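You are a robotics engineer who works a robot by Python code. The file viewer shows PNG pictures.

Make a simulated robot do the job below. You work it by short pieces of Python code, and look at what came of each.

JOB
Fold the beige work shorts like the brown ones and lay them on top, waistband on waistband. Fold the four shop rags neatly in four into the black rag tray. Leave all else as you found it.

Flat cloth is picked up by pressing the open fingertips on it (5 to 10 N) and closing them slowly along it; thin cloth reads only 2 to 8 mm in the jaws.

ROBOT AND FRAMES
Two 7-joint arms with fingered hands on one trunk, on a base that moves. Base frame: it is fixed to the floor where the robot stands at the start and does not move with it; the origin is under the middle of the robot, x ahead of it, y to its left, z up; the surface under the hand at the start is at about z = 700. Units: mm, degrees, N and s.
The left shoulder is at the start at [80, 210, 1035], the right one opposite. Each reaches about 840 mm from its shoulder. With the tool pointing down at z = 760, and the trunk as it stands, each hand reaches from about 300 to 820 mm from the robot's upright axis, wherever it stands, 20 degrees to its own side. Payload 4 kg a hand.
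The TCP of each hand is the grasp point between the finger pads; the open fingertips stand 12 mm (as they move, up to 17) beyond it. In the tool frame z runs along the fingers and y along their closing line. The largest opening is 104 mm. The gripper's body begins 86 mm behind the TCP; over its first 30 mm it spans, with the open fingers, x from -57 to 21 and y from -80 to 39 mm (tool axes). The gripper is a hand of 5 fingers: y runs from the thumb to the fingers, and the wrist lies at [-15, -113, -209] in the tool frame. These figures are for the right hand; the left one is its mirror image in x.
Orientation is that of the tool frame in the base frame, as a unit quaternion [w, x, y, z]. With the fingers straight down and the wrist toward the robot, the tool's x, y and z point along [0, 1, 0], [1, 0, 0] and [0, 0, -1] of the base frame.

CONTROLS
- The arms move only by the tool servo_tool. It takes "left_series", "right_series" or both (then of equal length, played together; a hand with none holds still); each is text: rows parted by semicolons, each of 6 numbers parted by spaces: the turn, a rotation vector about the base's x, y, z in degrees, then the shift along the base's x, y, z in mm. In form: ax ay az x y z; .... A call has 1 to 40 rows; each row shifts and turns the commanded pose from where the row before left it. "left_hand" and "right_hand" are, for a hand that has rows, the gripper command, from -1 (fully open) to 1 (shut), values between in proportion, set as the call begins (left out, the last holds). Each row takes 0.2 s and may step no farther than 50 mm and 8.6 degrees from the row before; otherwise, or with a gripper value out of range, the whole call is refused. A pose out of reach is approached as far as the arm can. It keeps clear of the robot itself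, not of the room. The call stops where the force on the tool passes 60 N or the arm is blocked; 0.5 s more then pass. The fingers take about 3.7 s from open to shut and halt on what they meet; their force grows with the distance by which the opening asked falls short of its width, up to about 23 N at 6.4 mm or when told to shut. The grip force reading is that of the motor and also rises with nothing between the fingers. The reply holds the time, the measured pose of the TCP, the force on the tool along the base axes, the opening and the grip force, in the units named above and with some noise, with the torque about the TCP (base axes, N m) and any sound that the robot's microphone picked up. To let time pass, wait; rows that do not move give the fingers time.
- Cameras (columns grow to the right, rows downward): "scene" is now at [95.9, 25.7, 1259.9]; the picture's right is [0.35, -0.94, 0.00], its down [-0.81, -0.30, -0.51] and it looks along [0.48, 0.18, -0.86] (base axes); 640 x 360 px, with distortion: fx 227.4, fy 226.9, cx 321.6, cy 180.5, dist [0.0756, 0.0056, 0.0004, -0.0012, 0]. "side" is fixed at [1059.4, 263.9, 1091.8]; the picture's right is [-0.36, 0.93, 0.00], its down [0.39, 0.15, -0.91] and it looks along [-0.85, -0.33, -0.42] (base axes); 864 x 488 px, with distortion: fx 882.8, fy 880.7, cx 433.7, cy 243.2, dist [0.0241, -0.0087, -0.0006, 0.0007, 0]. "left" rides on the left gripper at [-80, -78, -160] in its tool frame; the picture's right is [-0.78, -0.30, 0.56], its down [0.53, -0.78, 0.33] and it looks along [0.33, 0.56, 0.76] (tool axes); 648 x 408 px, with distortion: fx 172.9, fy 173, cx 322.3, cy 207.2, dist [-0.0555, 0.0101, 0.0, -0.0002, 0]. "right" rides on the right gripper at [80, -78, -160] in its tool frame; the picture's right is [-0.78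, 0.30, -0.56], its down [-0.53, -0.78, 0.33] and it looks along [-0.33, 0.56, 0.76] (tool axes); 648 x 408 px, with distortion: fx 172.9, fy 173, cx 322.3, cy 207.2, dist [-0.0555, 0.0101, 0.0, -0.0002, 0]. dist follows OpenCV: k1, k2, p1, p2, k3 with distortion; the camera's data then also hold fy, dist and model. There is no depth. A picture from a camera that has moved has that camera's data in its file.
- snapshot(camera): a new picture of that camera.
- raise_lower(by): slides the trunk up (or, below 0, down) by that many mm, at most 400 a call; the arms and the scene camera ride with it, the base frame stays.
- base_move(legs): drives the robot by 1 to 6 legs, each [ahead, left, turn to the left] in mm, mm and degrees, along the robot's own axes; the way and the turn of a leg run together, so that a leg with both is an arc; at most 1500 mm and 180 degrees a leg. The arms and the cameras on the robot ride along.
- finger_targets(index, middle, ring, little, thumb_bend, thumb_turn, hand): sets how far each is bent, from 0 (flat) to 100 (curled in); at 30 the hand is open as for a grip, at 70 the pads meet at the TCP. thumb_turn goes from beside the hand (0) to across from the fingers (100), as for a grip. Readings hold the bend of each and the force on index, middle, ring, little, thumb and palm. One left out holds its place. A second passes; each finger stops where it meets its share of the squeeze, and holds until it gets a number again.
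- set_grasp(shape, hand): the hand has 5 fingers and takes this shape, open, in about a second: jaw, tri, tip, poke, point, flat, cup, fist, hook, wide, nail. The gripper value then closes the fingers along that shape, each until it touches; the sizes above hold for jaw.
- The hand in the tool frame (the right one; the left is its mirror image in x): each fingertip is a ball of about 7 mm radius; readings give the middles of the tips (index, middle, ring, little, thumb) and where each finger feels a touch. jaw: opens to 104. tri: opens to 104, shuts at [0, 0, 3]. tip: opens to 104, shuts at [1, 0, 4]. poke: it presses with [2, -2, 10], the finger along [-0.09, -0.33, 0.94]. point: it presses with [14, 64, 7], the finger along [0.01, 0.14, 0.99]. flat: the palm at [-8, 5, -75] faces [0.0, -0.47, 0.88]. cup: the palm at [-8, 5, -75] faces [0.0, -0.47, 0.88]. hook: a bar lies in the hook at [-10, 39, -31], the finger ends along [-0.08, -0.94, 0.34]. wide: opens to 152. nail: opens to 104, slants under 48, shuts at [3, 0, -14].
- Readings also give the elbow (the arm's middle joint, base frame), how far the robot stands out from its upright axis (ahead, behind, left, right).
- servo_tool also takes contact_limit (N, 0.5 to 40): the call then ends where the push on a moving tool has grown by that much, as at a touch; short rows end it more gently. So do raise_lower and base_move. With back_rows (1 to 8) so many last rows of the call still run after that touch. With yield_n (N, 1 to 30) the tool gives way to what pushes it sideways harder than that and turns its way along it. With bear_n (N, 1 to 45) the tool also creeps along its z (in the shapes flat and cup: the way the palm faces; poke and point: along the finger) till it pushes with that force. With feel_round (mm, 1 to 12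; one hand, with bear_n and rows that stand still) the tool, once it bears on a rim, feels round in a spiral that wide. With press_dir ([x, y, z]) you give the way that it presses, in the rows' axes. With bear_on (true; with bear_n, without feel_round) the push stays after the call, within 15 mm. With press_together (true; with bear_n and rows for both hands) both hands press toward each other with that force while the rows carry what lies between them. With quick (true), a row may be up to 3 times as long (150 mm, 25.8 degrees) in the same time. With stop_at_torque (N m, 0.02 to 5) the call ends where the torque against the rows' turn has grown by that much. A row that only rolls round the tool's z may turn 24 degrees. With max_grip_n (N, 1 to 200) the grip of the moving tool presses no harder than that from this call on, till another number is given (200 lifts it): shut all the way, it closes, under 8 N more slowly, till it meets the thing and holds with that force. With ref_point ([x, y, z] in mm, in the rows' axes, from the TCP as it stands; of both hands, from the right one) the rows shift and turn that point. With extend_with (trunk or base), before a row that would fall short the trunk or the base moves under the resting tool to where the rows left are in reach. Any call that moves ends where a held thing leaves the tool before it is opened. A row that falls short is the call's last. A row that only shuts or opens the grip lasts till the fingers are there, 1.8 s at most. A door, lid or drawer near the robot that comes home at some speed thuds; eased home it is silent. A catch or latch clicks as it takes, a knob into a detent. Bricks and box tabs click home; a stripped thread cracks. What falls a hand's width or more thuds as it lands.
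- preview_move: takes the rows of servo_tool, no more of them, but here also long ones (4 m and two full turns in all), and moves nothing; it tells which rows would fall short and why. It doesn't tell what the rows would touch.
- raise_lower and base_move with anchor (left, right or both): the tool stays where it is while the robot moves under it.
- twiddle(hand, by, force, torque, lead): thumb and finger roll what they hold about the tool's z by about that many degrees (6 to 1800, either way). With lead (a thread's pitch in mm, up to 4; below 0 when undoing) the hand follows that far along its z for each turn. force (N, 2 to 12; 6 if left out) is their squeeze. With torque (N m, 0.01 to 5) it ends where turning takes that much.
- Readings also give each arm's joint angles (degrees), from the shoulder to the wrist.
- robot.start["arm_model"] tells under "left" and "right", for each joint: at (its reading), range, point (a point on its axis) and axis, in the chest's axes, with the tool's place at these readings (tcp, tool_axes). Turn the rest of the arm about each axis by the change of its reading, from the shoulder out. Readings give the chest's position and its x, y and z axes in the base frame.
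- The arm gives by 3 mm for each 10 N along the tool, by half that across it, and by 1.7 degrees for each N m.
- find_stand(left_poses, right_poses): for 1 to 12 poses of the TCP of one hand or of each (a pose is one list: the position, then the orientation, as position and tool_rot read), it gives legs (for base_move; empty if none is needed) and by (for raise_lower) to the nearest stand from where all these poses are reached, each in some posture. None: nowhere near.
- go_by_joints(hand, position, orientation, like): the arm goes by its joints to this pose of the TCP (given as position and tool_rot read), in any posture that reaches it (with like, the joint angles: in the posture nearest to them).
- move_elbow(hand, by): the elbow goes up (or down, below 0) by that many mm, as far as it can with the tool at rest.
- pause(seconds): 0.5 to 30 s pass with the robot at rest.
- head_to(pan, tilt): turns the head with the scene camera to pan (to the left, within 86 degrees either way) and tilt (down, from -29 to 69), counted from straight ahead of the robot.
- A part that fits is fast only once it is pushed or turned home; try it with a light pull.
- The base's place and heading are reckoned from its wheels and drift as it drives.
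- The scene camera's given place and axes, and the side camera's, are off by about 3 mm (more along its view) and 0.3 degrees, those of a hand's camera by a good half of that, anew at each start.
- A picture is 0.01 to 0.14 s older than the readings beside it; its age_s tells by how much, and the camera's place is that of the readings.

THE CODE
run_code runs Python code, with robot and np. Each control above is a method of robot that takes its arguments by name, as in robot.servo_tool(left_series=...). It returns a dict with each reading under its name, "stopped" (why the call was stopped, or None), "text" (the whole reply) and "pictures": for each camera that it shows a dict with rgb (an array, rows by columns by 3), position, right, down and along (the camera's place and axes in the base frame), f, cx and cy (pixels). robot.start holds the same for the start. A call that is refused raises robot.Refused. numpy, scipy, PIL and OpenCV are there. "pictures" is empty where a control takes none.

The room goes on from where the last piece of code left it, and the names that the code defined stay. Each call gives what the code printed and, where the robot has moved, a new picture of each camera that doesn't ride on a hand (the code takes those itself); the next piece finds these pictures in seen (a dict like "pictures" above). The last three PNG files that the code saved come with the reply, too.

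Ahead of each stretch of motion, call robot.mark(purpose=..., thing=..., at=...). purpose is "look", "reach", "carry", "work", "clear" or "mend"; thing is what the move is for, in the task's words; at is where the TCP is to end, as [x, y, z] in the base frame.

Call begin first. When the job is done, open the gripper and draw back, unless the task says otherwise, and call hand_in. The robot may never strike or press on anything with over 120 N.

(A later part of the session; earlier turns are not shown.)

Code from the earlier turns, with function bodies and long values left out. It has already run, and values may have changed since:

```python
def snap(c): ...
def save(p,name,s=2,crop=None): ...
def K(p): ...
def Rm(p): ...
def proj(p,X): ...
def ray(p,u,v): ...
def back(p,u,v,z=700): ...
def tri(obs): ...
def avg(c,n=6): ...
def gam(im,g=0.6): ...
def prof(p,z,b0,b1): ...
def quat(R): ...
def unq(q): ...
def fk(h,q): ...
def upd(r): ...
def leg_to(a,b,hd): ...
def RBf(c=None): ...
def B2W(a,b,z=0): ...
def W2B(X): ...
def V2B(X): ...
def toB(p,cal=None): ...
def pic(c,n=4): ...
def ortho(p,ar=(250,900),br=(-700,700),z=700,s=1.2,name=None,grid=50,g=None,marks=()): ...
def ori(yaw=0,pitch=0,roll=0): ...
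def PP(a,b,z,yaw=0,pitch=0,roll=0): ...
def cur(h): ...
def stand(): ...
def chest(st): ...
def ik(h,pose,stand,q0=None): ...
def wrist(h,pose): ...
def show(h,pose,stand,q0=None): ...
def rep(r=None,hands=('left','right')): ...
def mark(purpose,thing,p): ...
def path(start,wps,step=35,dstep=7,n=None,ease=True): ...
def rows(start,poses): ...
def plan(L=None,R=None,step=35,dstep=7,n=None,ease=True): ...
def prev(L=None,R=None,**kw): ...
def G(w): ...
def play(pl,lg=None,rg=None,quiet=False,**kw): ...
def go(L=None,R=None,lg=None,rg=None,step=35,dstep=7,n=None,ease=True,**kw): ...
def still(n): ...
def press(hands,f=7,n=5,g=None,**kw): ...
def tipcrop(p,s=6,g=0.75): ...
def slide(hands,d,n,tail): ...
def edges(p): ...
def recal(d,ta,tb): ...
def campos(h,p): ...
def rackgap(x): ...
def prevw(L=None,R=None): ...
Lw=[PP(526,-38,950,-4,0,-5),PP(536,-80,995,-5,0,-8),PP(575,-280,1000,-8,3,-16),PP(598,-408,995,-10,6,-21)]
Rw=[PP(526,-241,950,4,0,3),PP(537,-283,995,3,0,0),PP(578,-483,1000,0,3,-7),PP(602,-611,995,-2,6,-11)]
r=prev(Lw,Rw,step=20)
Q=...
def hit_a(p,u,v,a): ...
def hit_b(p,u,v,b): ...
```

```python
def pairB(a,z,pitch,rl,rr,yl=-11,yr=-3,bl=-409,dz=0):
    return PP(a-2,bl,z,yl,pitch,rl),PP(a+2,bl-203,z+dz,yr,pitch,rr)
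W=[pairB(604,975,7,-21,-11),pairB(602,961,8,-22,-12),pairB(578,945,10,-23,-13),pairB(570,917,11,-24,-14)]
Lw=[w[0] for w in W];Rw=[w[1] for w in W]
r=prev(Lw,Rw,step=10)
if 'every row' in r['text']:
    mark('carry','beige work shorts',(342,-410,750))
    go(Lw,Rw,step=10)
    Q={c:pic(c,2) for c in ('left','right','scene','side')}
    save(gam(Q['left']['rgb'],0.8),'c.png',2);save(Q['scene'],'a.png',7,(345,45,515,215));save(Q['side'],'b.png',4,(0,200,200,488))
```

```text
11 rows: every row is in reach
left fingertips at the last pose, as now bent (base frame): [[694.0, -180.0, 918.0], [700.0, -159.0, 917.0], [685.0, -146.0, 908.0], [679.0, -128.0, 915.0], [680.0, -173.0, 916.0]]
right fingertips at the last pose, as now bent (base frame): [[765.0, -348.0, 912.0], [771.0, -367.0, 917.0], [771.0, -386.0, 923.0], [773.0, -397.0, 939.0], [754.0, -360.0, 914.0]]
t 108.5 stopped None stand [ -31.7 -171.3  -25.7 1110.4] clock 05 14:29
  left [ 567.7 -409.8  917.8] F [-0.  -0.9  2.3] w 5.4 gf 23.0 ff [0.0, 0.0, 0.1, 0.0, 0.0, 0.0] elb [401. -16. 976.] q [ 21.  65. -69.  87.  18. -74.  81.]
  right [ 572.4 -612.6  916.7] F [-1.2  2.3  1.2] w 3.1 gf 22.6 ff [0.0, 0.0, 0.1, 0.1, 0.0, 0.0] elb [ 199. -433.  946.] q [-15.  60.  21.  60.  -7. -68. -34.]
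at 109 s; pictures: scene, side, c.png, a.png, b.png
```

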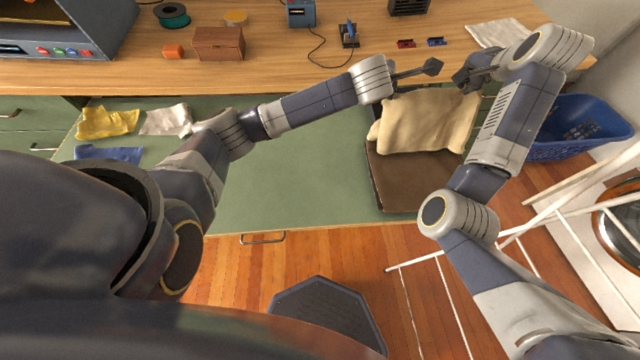

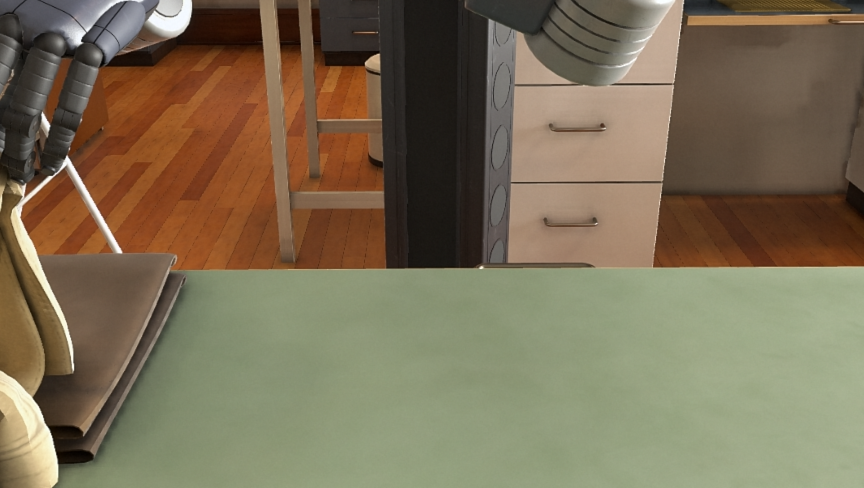

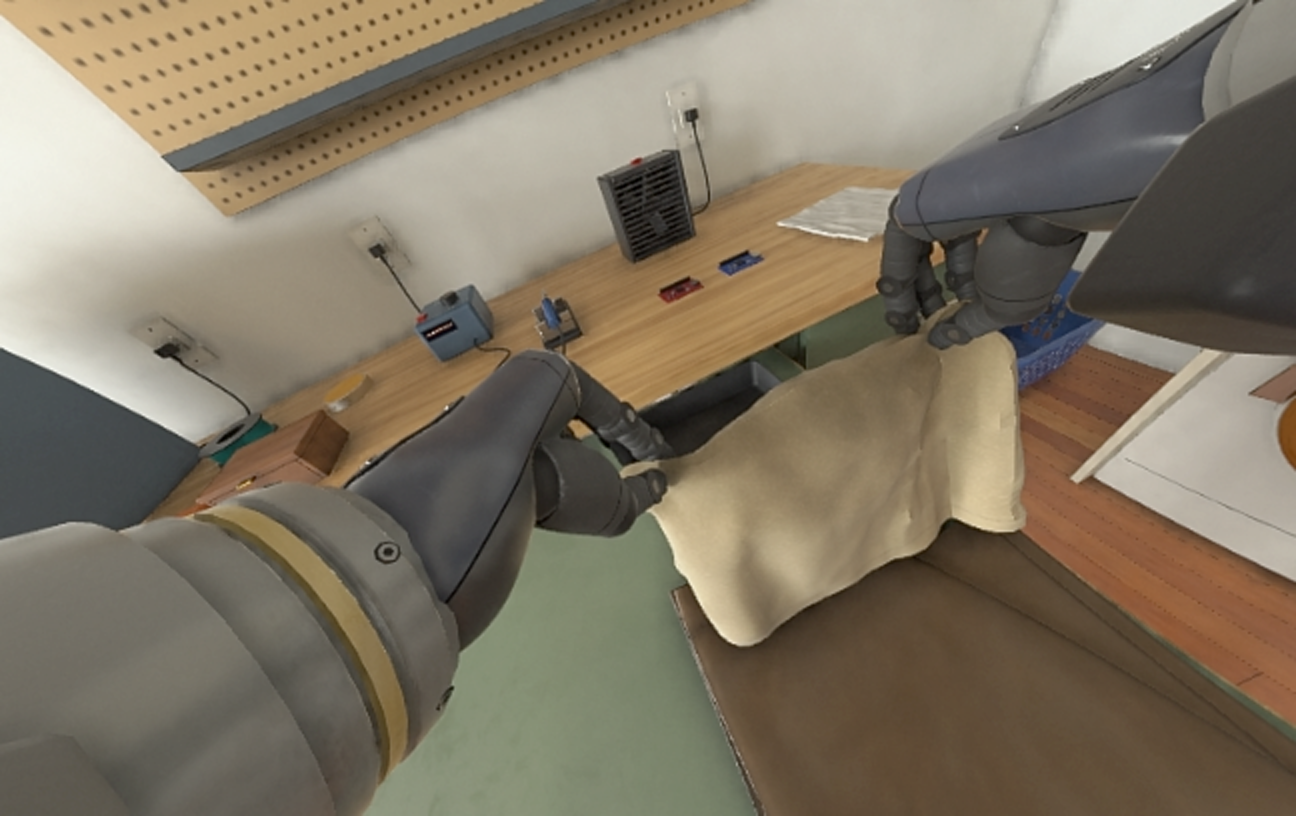

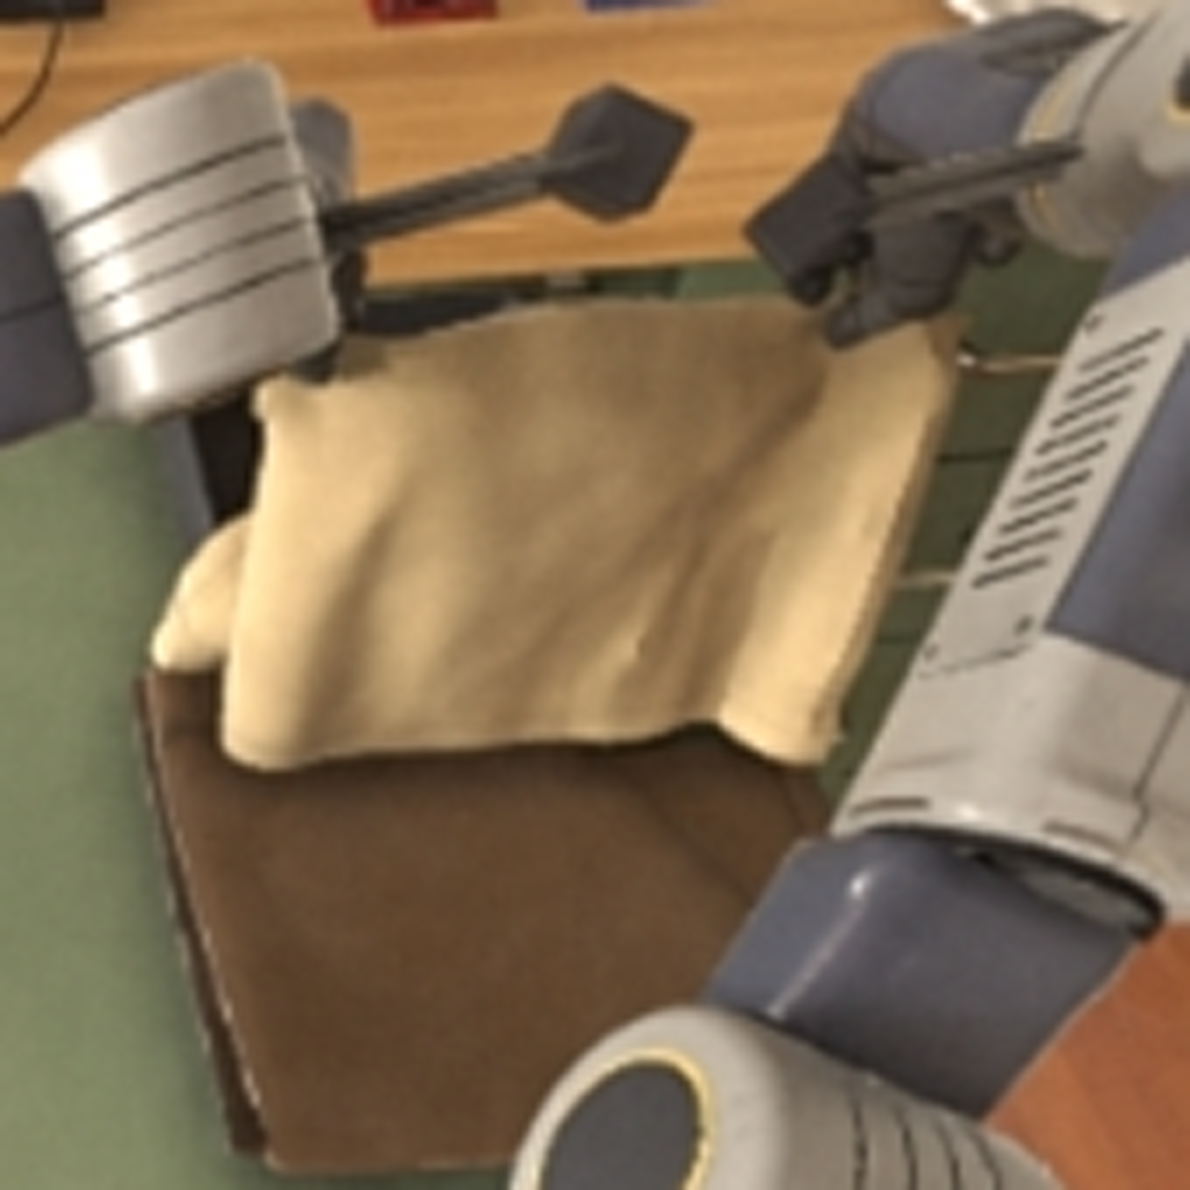

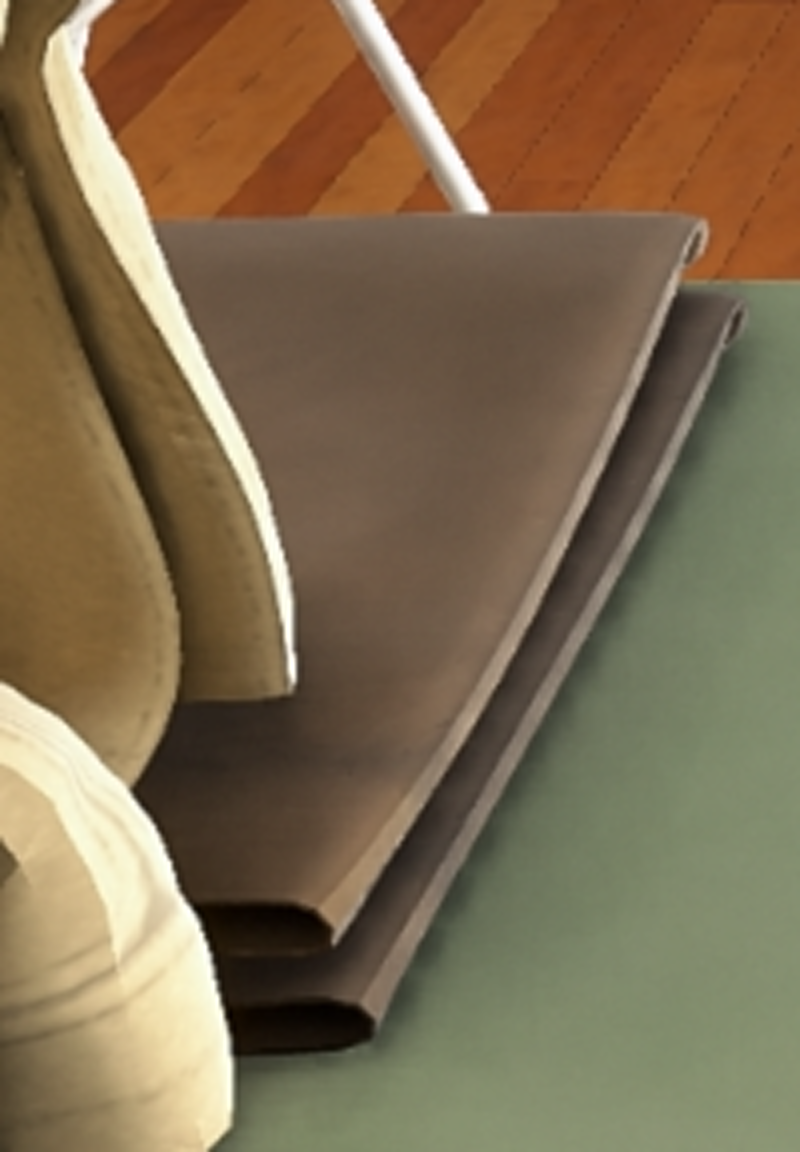

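```python
W=[pairB(548,905,12,-24,-14),pairB(495,866,14,-24,-14),pairB(432,812,17,-22,-12,-12,-4)]
Lw=[w[0] for w in W];Rw=[w[1] for w in W]
r=prev(Lw,Rw,step=12)
if 'every row' in r['text']:
    go(Lw,Rw,step=12)
    Q={c:pic(c,2) for c in ('left','right','scene','side')}
    save(gam(Q['left']['rgb'],0.8),'c.png',2);save(Q['scene'],'a.png',7,(345,65,515,235));save(Q['side'],'b.png',4,(0,200,240,488))
```

```text
17 rows: every row is in reach
left fingertips at the last pose, as now bent (base frame): [[565.0, -229.0, 812.0], [571.0, -207.0, 814.0], [556.0, -195.0, 805.0], [549.0, -177.0, 812.0], [551.0, -223.0, 810.0]]
right fingertips at the last pose, as now bent (base frame): [[636.0, -397.0, 809.0], [642.0, -417.0, 813.0], [641.0, -436.0, 817.0], [642.0, -449.0, 833.0], [625.0, -410.0, 809.0]]
t 113.3 stopped None stand [ -31.7 -171.3  -25.7 1110. ] clock 05 14:31
  left [ 429.7 -408.9  812.5] F [ 1.5 -1.2  3.1] w 5.4 gf 22.9 ff [0.1, 0.1, 0.0, 0.1, 0.1, 0.1] elb [353. -26. 906.] q [ 17.  47. -89.  99. -11. -86. 101.]
  right [ 434.  -611.8  812.2] F [-2.2 -0.3  0.9] w 3.1 gf 22.9 ff [0.0, 0.0, 0.0, 0.0, 0.0, 0.0] elb [  71. -401.  835.] q [-17.  27.  30.  92.  14. -66. -44.]
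at 113 s; pictures: scene, side, c.png, a.png, b.png
```

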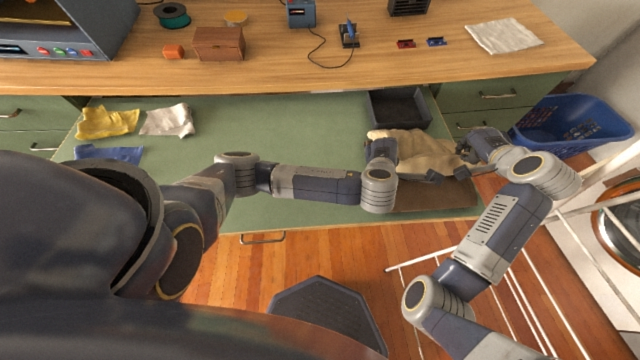

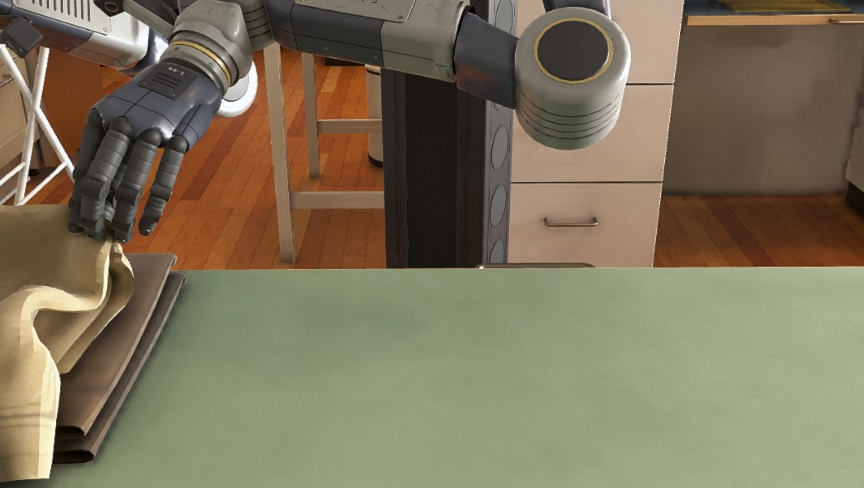

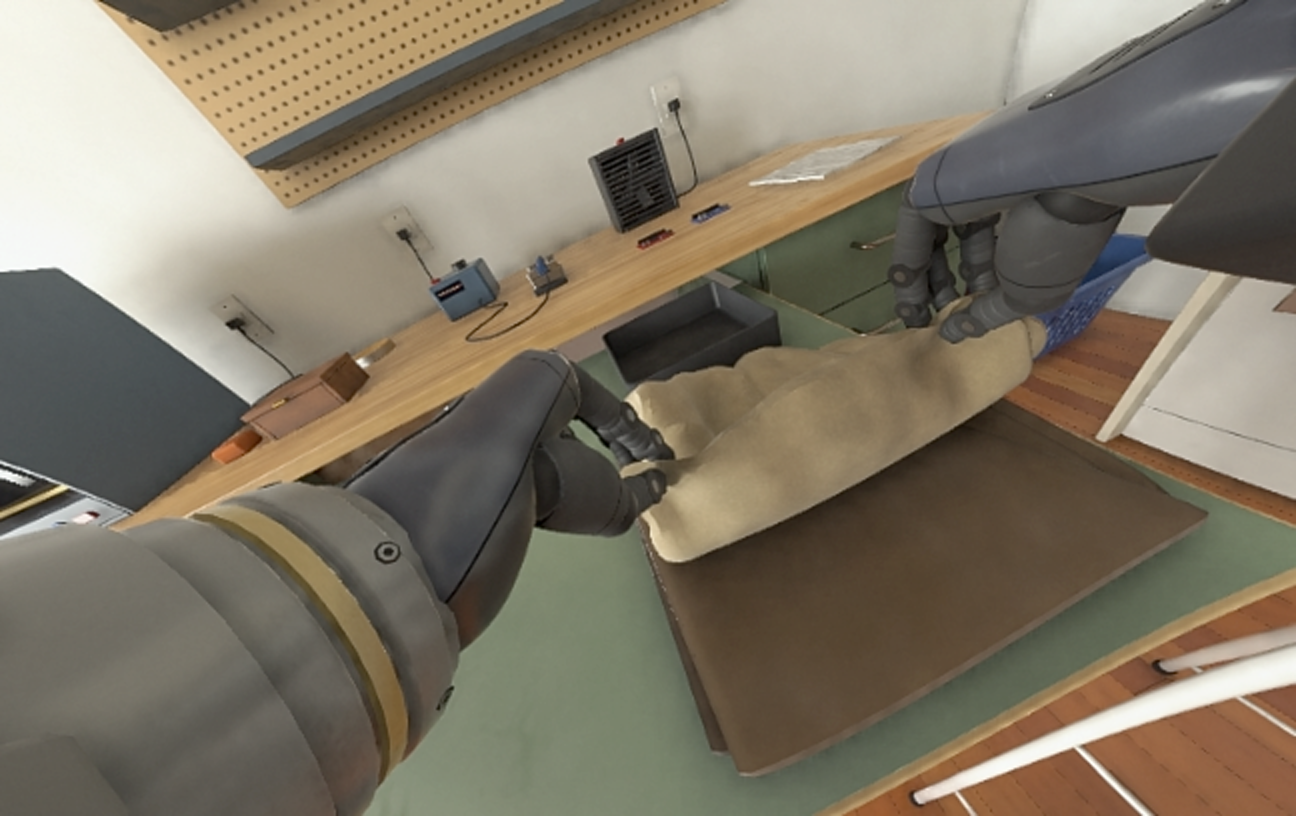

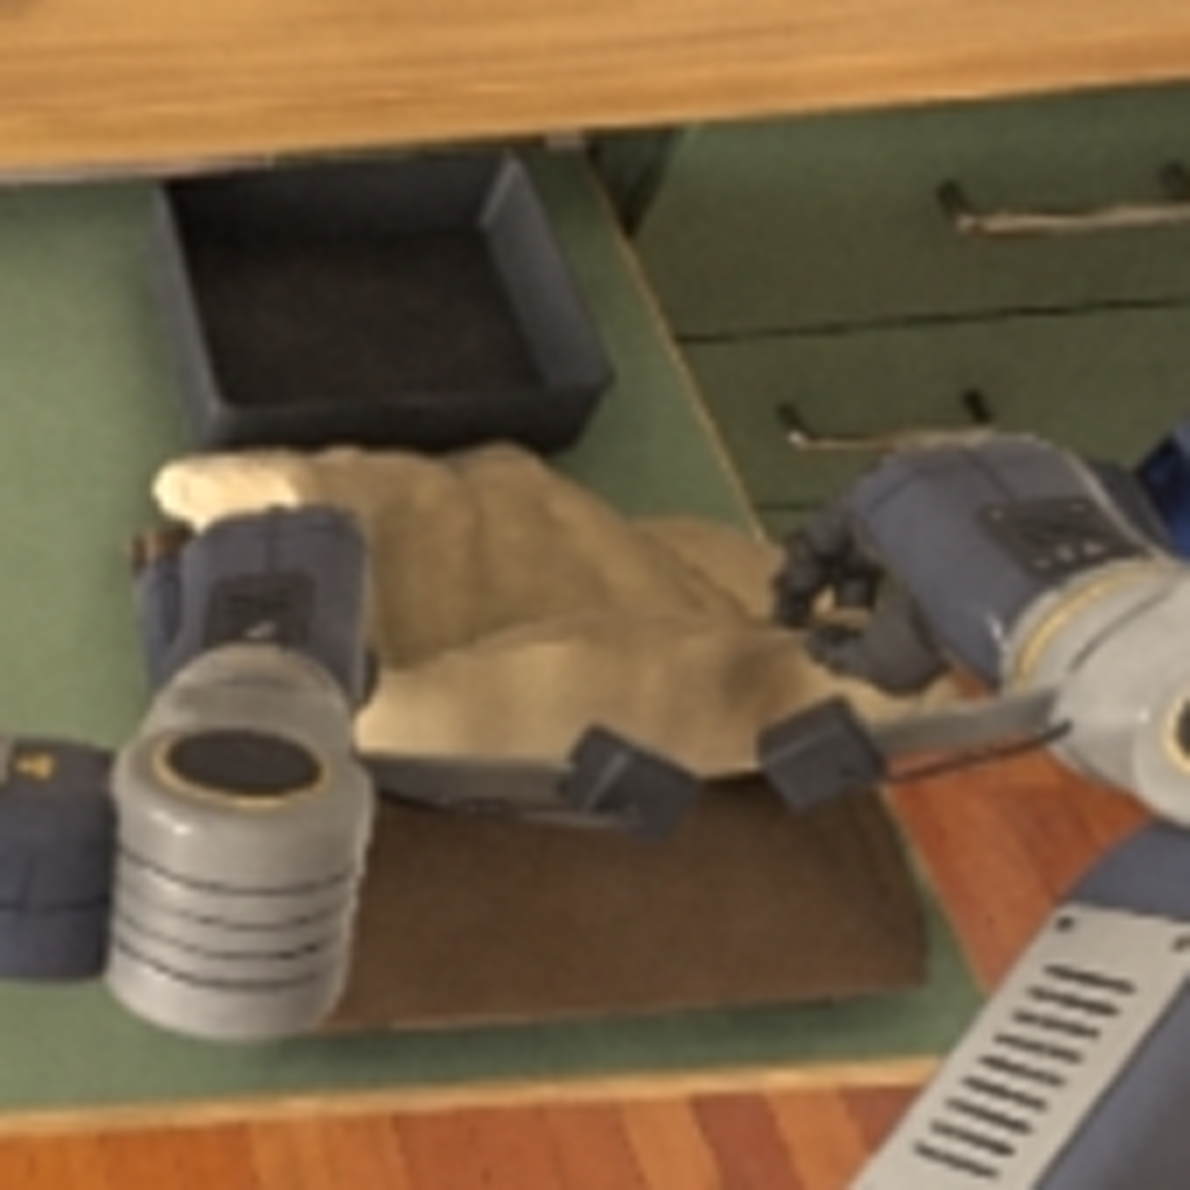

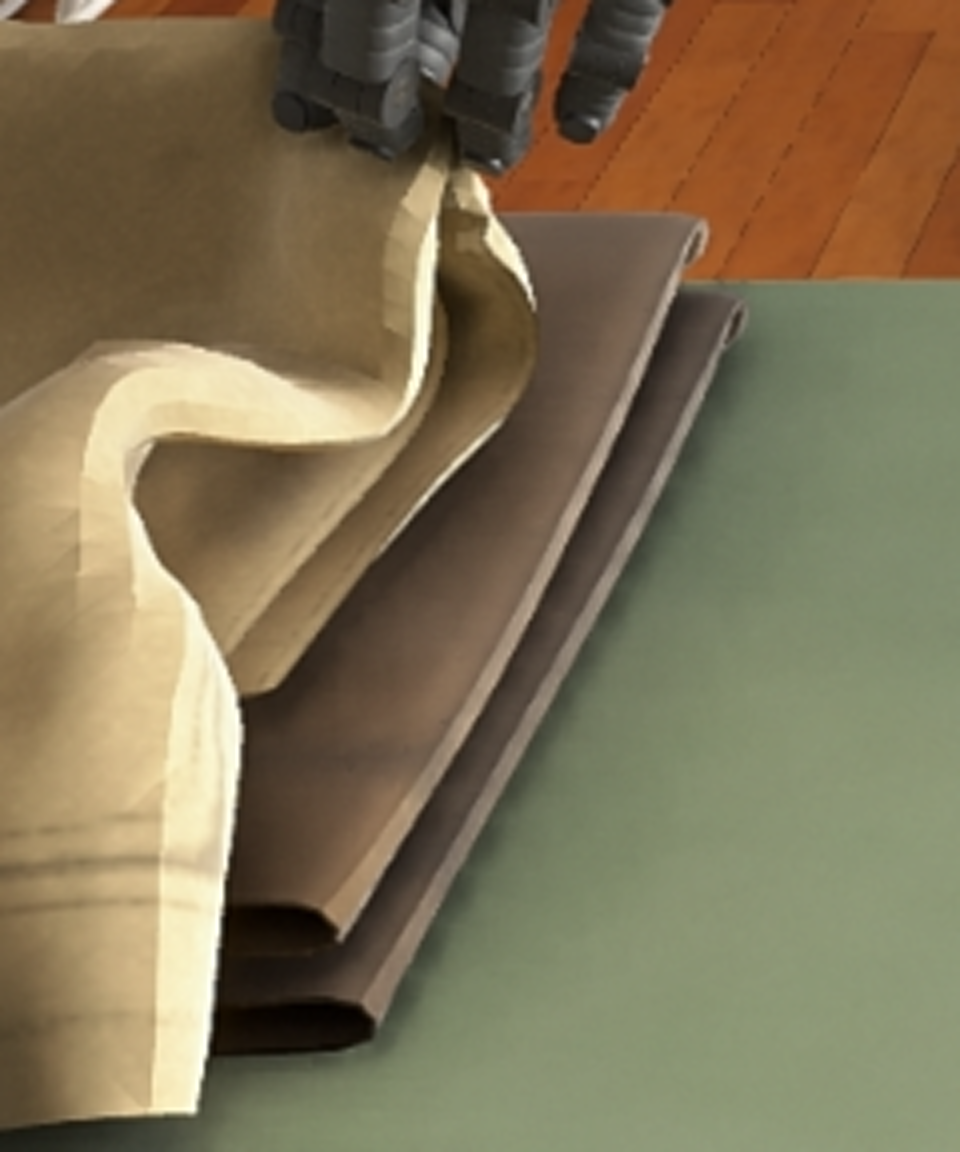

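```python
W=[pairB(385,782,20,-19,-10,-12,-4),pairB(358,763,22,-17,-8,-12,-4),pairB(344,755,23,-16,-7,-12,-4)]
Lw=[w[0] for w in W];Rw=[w[1] for w in W]
r=prev(Lw,Rw,step=10)
if 'every row' in r['text']:
    go(Lw,Rw,step=10)
    Q={c:pic(c,2) for c in ('left','right','scene','side')}
    save(gam(Q['left']['rgb'],0.8),'c.png',2);ortho(Q['scene'],ar=(270,700),br=(-720,-320),s=2.5,z=738,name='a.png');save(Q['side'],'b.png',4,(0,200,240,488))
```

```text
13 rows: every row is in reach
left fingertips at the last pose, as now bent (base frame): [[484.0, -261.0, 755.0], [488.0, -239.0, 760.0], [474.0, -226.0, 752.0], [466.0, -210.0, 761.0], [470.0, -254.0, 752.0]]
right fingertips at the last pose, as now bent (base frame): [[554.0, -429.0, 754.0], [560.0, -449.0, 756.0], [559.0, -468.0, 758.0], [559.0, -483.0, 772.0], [543.0, -441.0, 752.0]]
t 116.5 stopped None stand [ -31.6 -171.3  -25.6 1110.4] clock 05 14:32
  left [ 342.  -408.4  755. ] F [ 4.8 -1.9  3.9] w 5.3 gf 23.0 ff [0.0, 0.1, 0.0, 0.1, 0.0, 0.0] elb [316. -74. 880.] q [   2.   40.  -95.   92.  -24. -101.  109.]
  right [ 345.5 -612.   754.9] F [1.1 0.9 1.5] w 3.0 gf 23.1 ff [0.0, 0.0, 0.0, 0.0, 0.0, 0.0] elb [ -31. -384.  810.] q [-14.   6.  36.  99.  38. -59. -55.]
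at 117 s; pictures: scene, side, c.png, a.png, b.png
```

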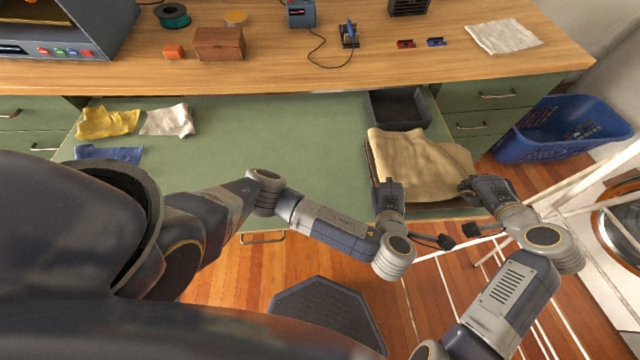

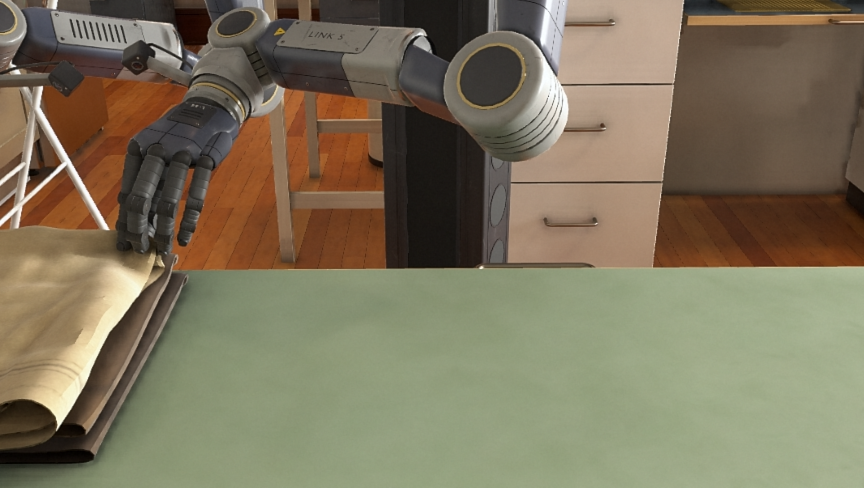

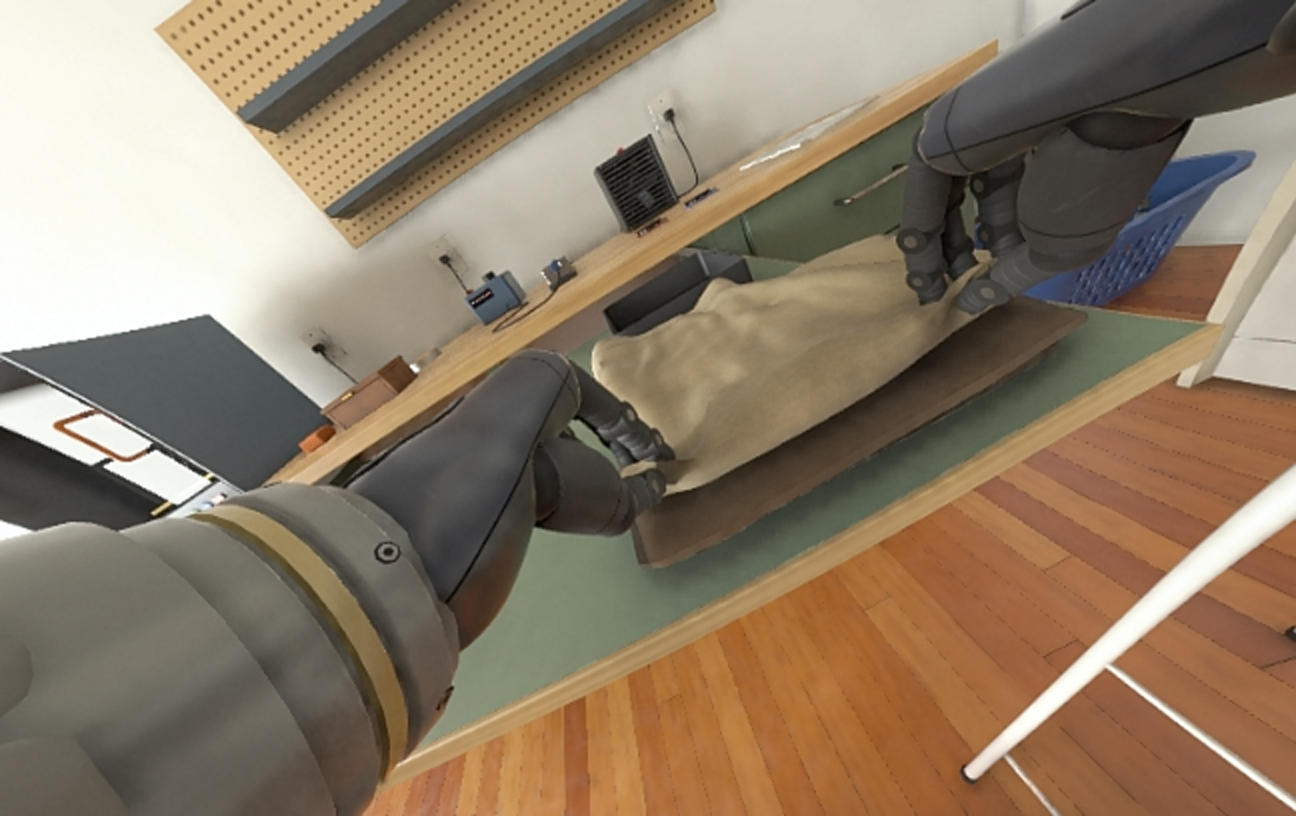

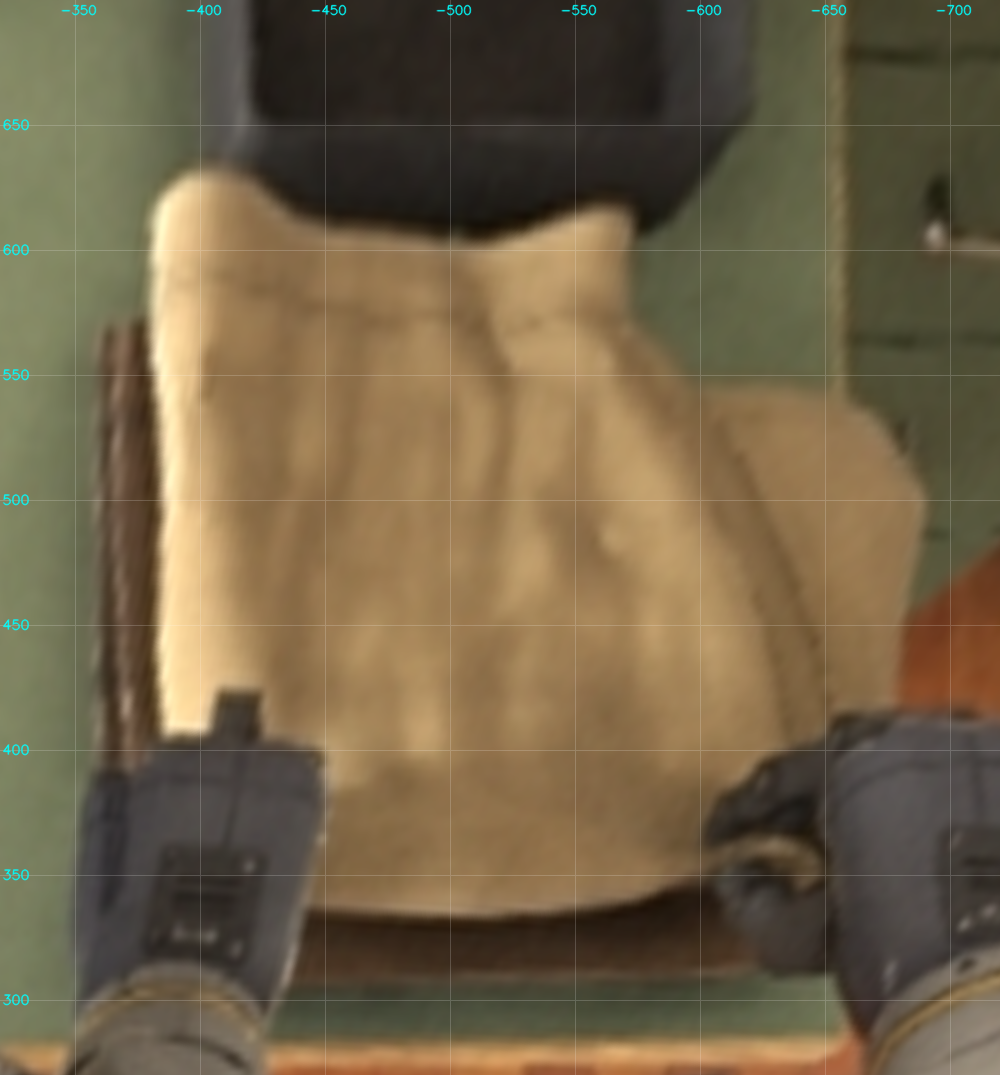

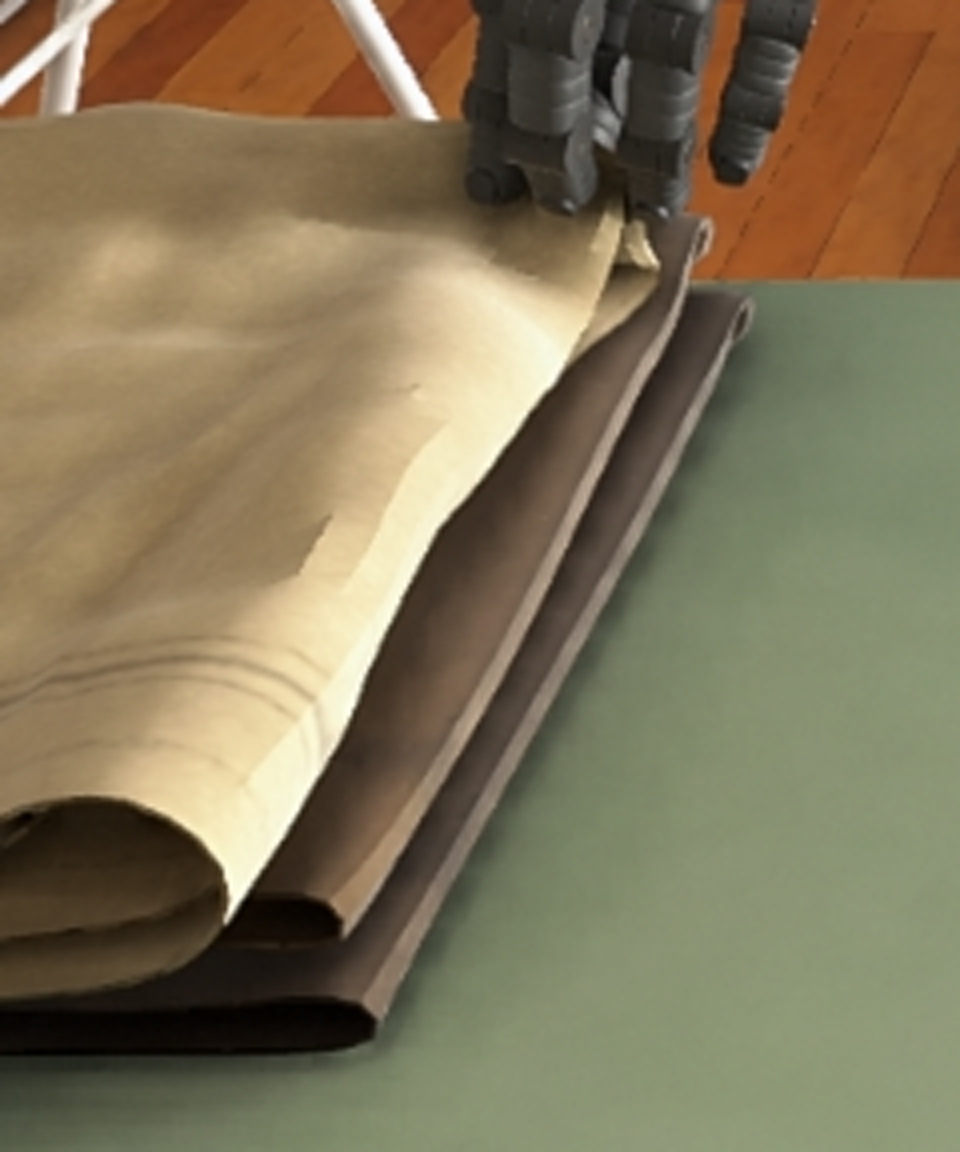

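```python
Lw=[PP(321,-403,752,-10,24,-16)];Rw=[PP(333,-606,751,-2,24,-7)]
r=prev(Lw,Rw,step=5)
if 'every row' in r['text']:
    go(Lw,Rw,step=5)
    Q={c:pic(c,2) for c in ('left','right','scene','side')}
    save(gam(Q['right']['rgb'],0.8),'c.png',2);ortho(Q['scene'],ar=(270,700),br=(-720,-320),s=2.5,z=738,name='a.png');save(Q['side'],'b.png',4,(0,200,240,488))
```

```text
6 rows: every row is in reach
left fingertips at the last pose, as now bent (base frame): [[463.0, -264.0, 752.0], [466.0, -241.0, 756.0], [451.0, -228.0, 748.0], [443.0, -213.0, 757.0], [448.0, -257.0, 749.0]]
right fingertips at the last pose, as now bent (base frame): [[540.0, -428.0, 750.0], [546.0, -448.0, 752.0], [546.0, -467.0, 754.0], [546.0, -481.0, 768.0], [529.0, -441.0, 748.0]]
t 118.1 stopped None stand [ -31.7 -171.3  -25.7 1109.6] clock 05 14:34
  left [ 321.  -404.   752.2] F [ 4.1 -2.9  2.2] w 5.3 gf 22.4 ff [0.0, 0.0, 0.0, 0.1, 0.0, 0.0] elb [308. -81. 875.] q [  -2.   38.  -95.   92.  -25. -105.  112.]
  right [ 332.8 -606.5  751. ] F [ 0.2 -0.4  2.2] w 3.0 gf 23.1 ff [0.1, 0.0, 0.0, 0.0, 0.0, 0.0] elb [ -46. -381.  809.] q [-13.   3.  36. 101.  43. -59. -58.]
at 118 s; pictures: scene, side, c.png, a.png, b.png
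```

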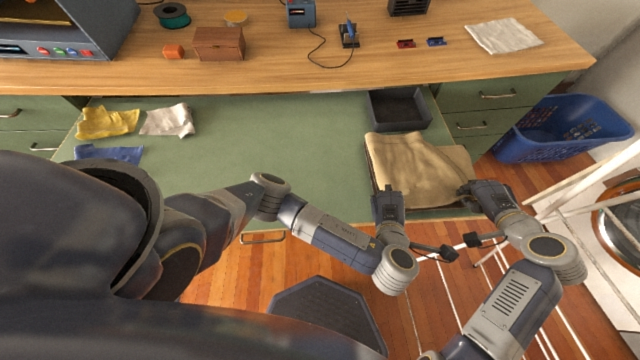

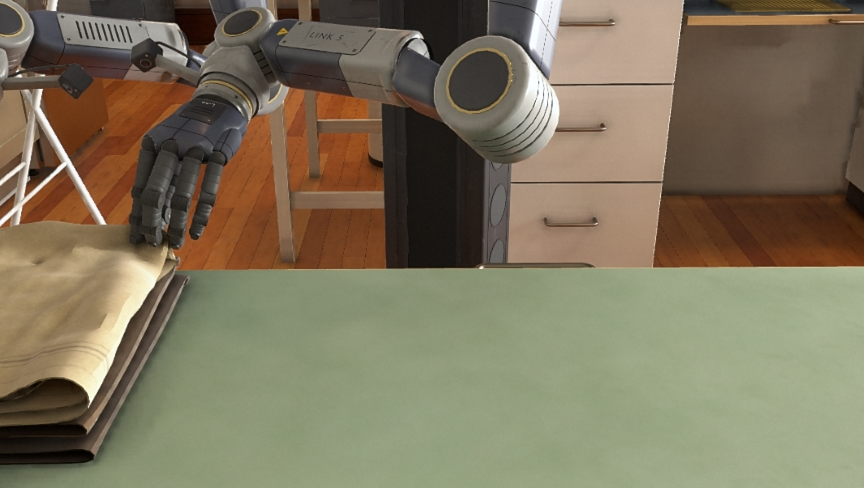

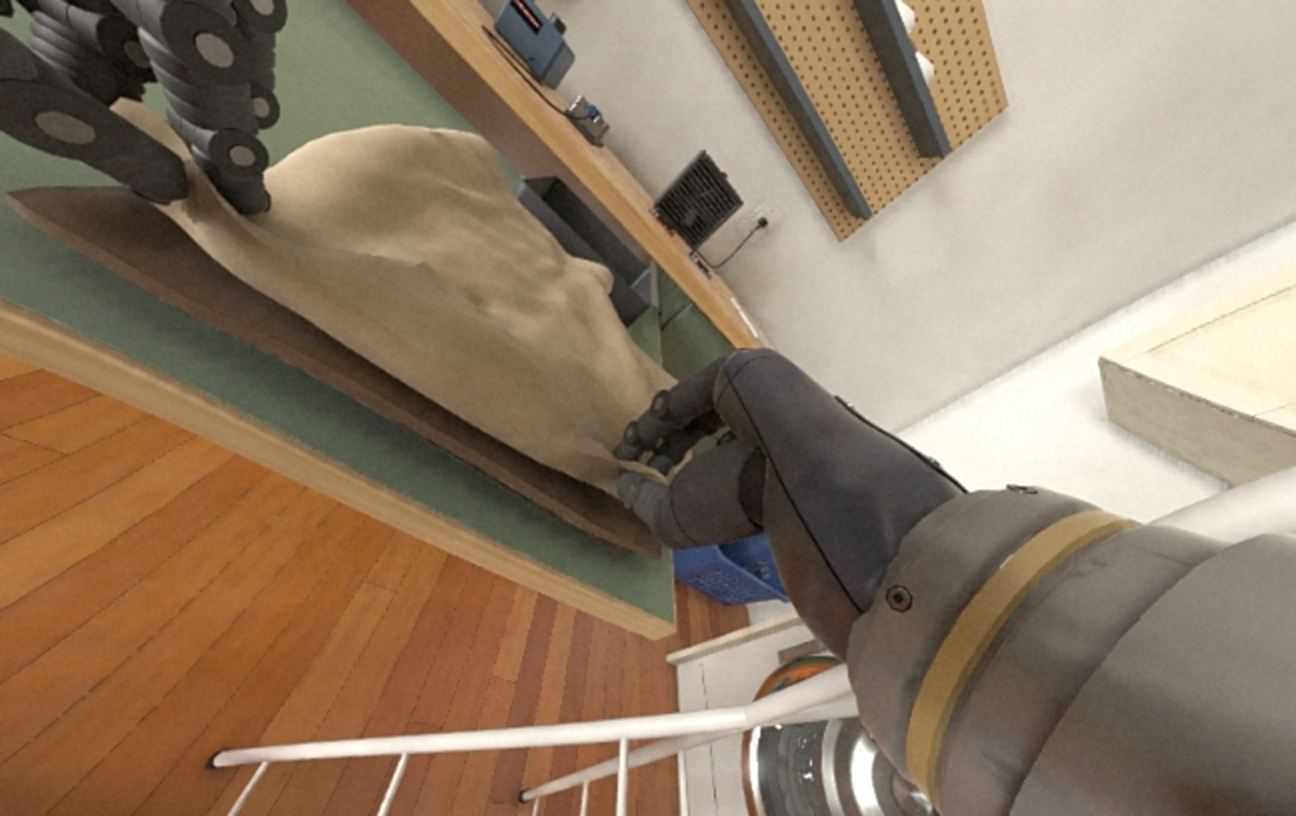

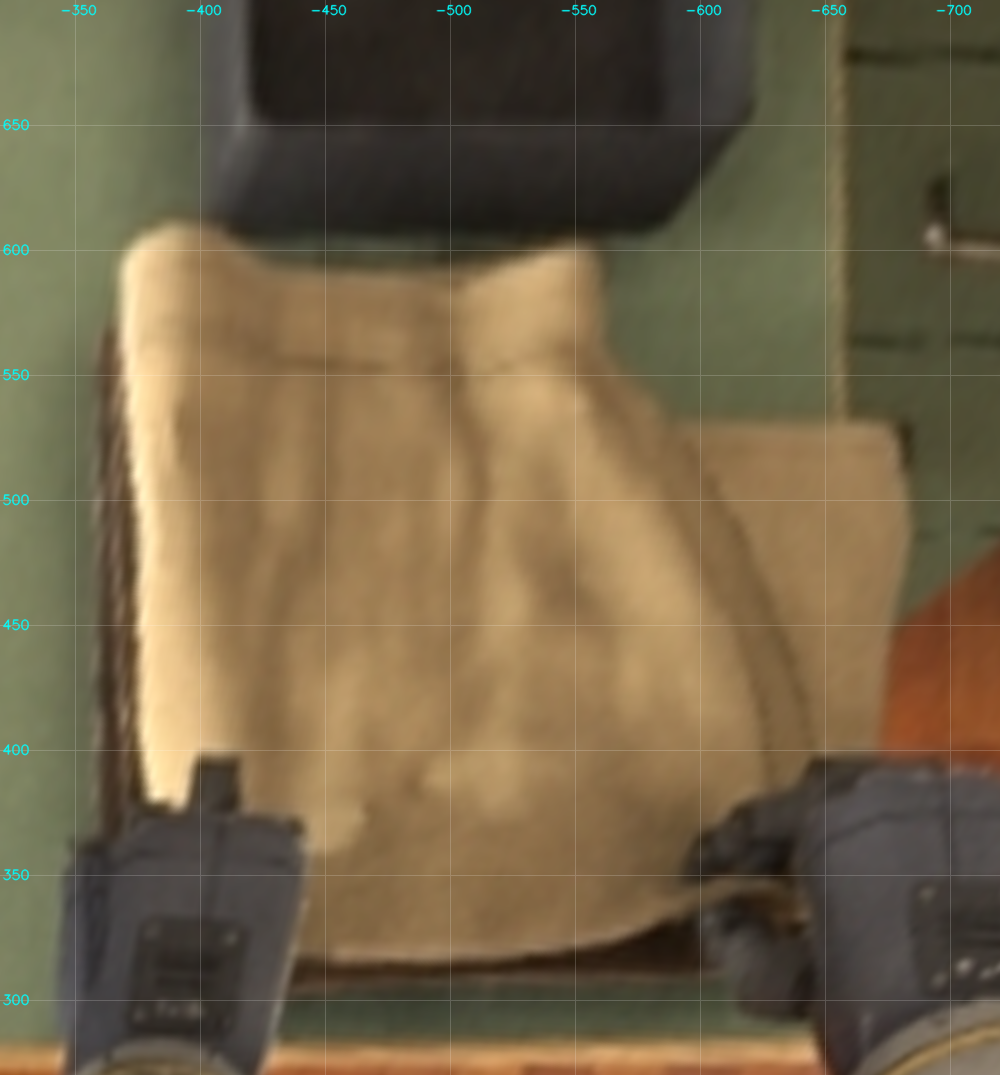

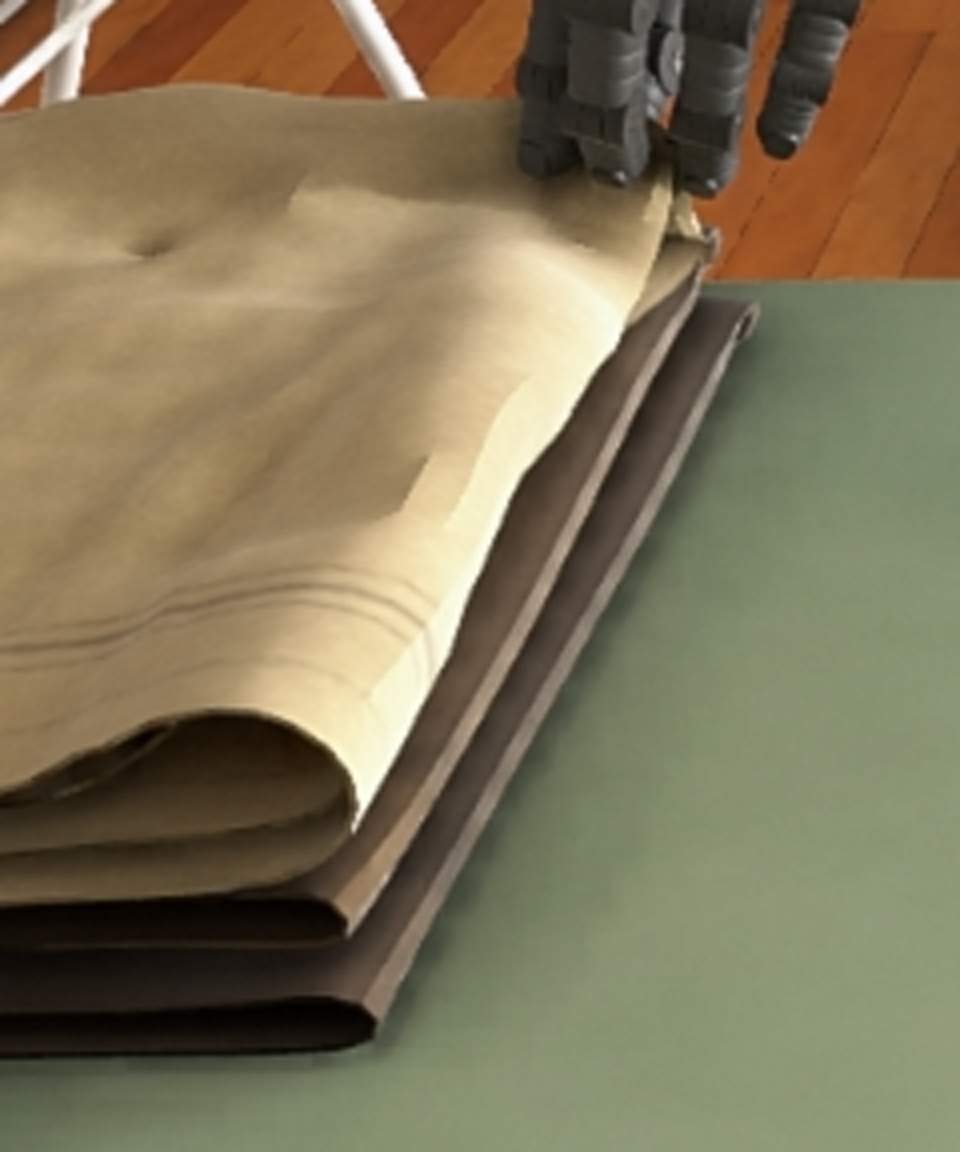

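```python
mark('clear','beige work shorts',(380,-250,850))
go([PP(313,-403,757,-10,22,-16)],[PP(325,-605,756,-2,22,-7)],lg=G(44),rg=G(44),n=8)
Lw=[PP(320,-395,800,-10,18,-16),PP(380,-270,850,-10,10,-10),PP(430,-60,860,-10,0,0)]
Rw=[PP(335,-592,800,-3,18,-8),PP(400,-480,850,0,10,-4),PP(450,-330,860,5,0,0)]
r=prev(Lw,Rw,step=35)
if 'every row' in r['text']:
    go(Lw,Rw,step=35)
    Q={c:pic(c,3) for c in ('left','right','scene','side')}
    save(gam(Q['right']['rgb'],0.8),'c.png',2);ortho(Q['scene'],ar=(270,700),br=(-720,-320),s=2.5,z=738,name='a.png');save(Q['side'],'b.png',4,(0,200,240,488))
```

```text
t 120.3 stopped None stand [ -31.6 -171.3  -25.7 1109.6] clock 05 14:35
  left [ 313.  -403.   756.5] F [ 0.9 -1.8  1.4] w 43.7 gf 0.0 ff [0.0, 0.0, 0.0, 0.0, 0.0, 0.0] elb [305. -83. 873.] q [  -2.   38.  -93.   94.  -23. -106.  111.]
  right [ 325.5 -604.7  755.5] F [-0.8  0.1  0.8] w 42.7 gf 0.1 ff [0.2, 0.0, 0.1, 0.0, 0.0, 0.0] elb [ -45. -382.  809.] q [-12.   3.  36. 102.  41. -62. -57.]
14 rows: every row is in reach
left fingertips at the last pose, as now bent (base frame): [[456.0, 103.0, 856.0], [454.0, 120.0, 856.0], [450.0, 136.0, 859.0], [450.0, 150.0, 872.0], [397.0, 97.0, 857.0]]
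right fingertips at the last pose, as now bent (base frame): [[566.0, -124.0, 856.0], [573.0, -139.0, 856.0], [581.0, -153.0, 860.0], [589.0, -166.0, 872.0], [514.0, -155.0, 857.0]]
t 124.3 stopped None stand [ -31.7 -171.3  -25.7 1110.2] clock 05 14:35
  left [430.4 -59.2 860.1] F [-0.5 -1.4  1.6] w 43.7 gf 0.1 ff [0.1, 0.0, 0.0, 0.0, 0.1, 0.0] elb [210. 232. 956.] q [ 94.  59. -91. 135.  38. -87.  49.]
  right [ 450.3 -329.2  860.4] F [-0.5 -0.1  0.4] w 42.7 gf 0.1 ff [0.0, 0.1, 0.1, 0.1, 0.1, 0.0] elb [ 117. -338.  866.] q [-42.  39.  15.  92.  -8. -92.  -6.]
at 124 s; pictures: scene, side, c.png, a.png, b.png
```

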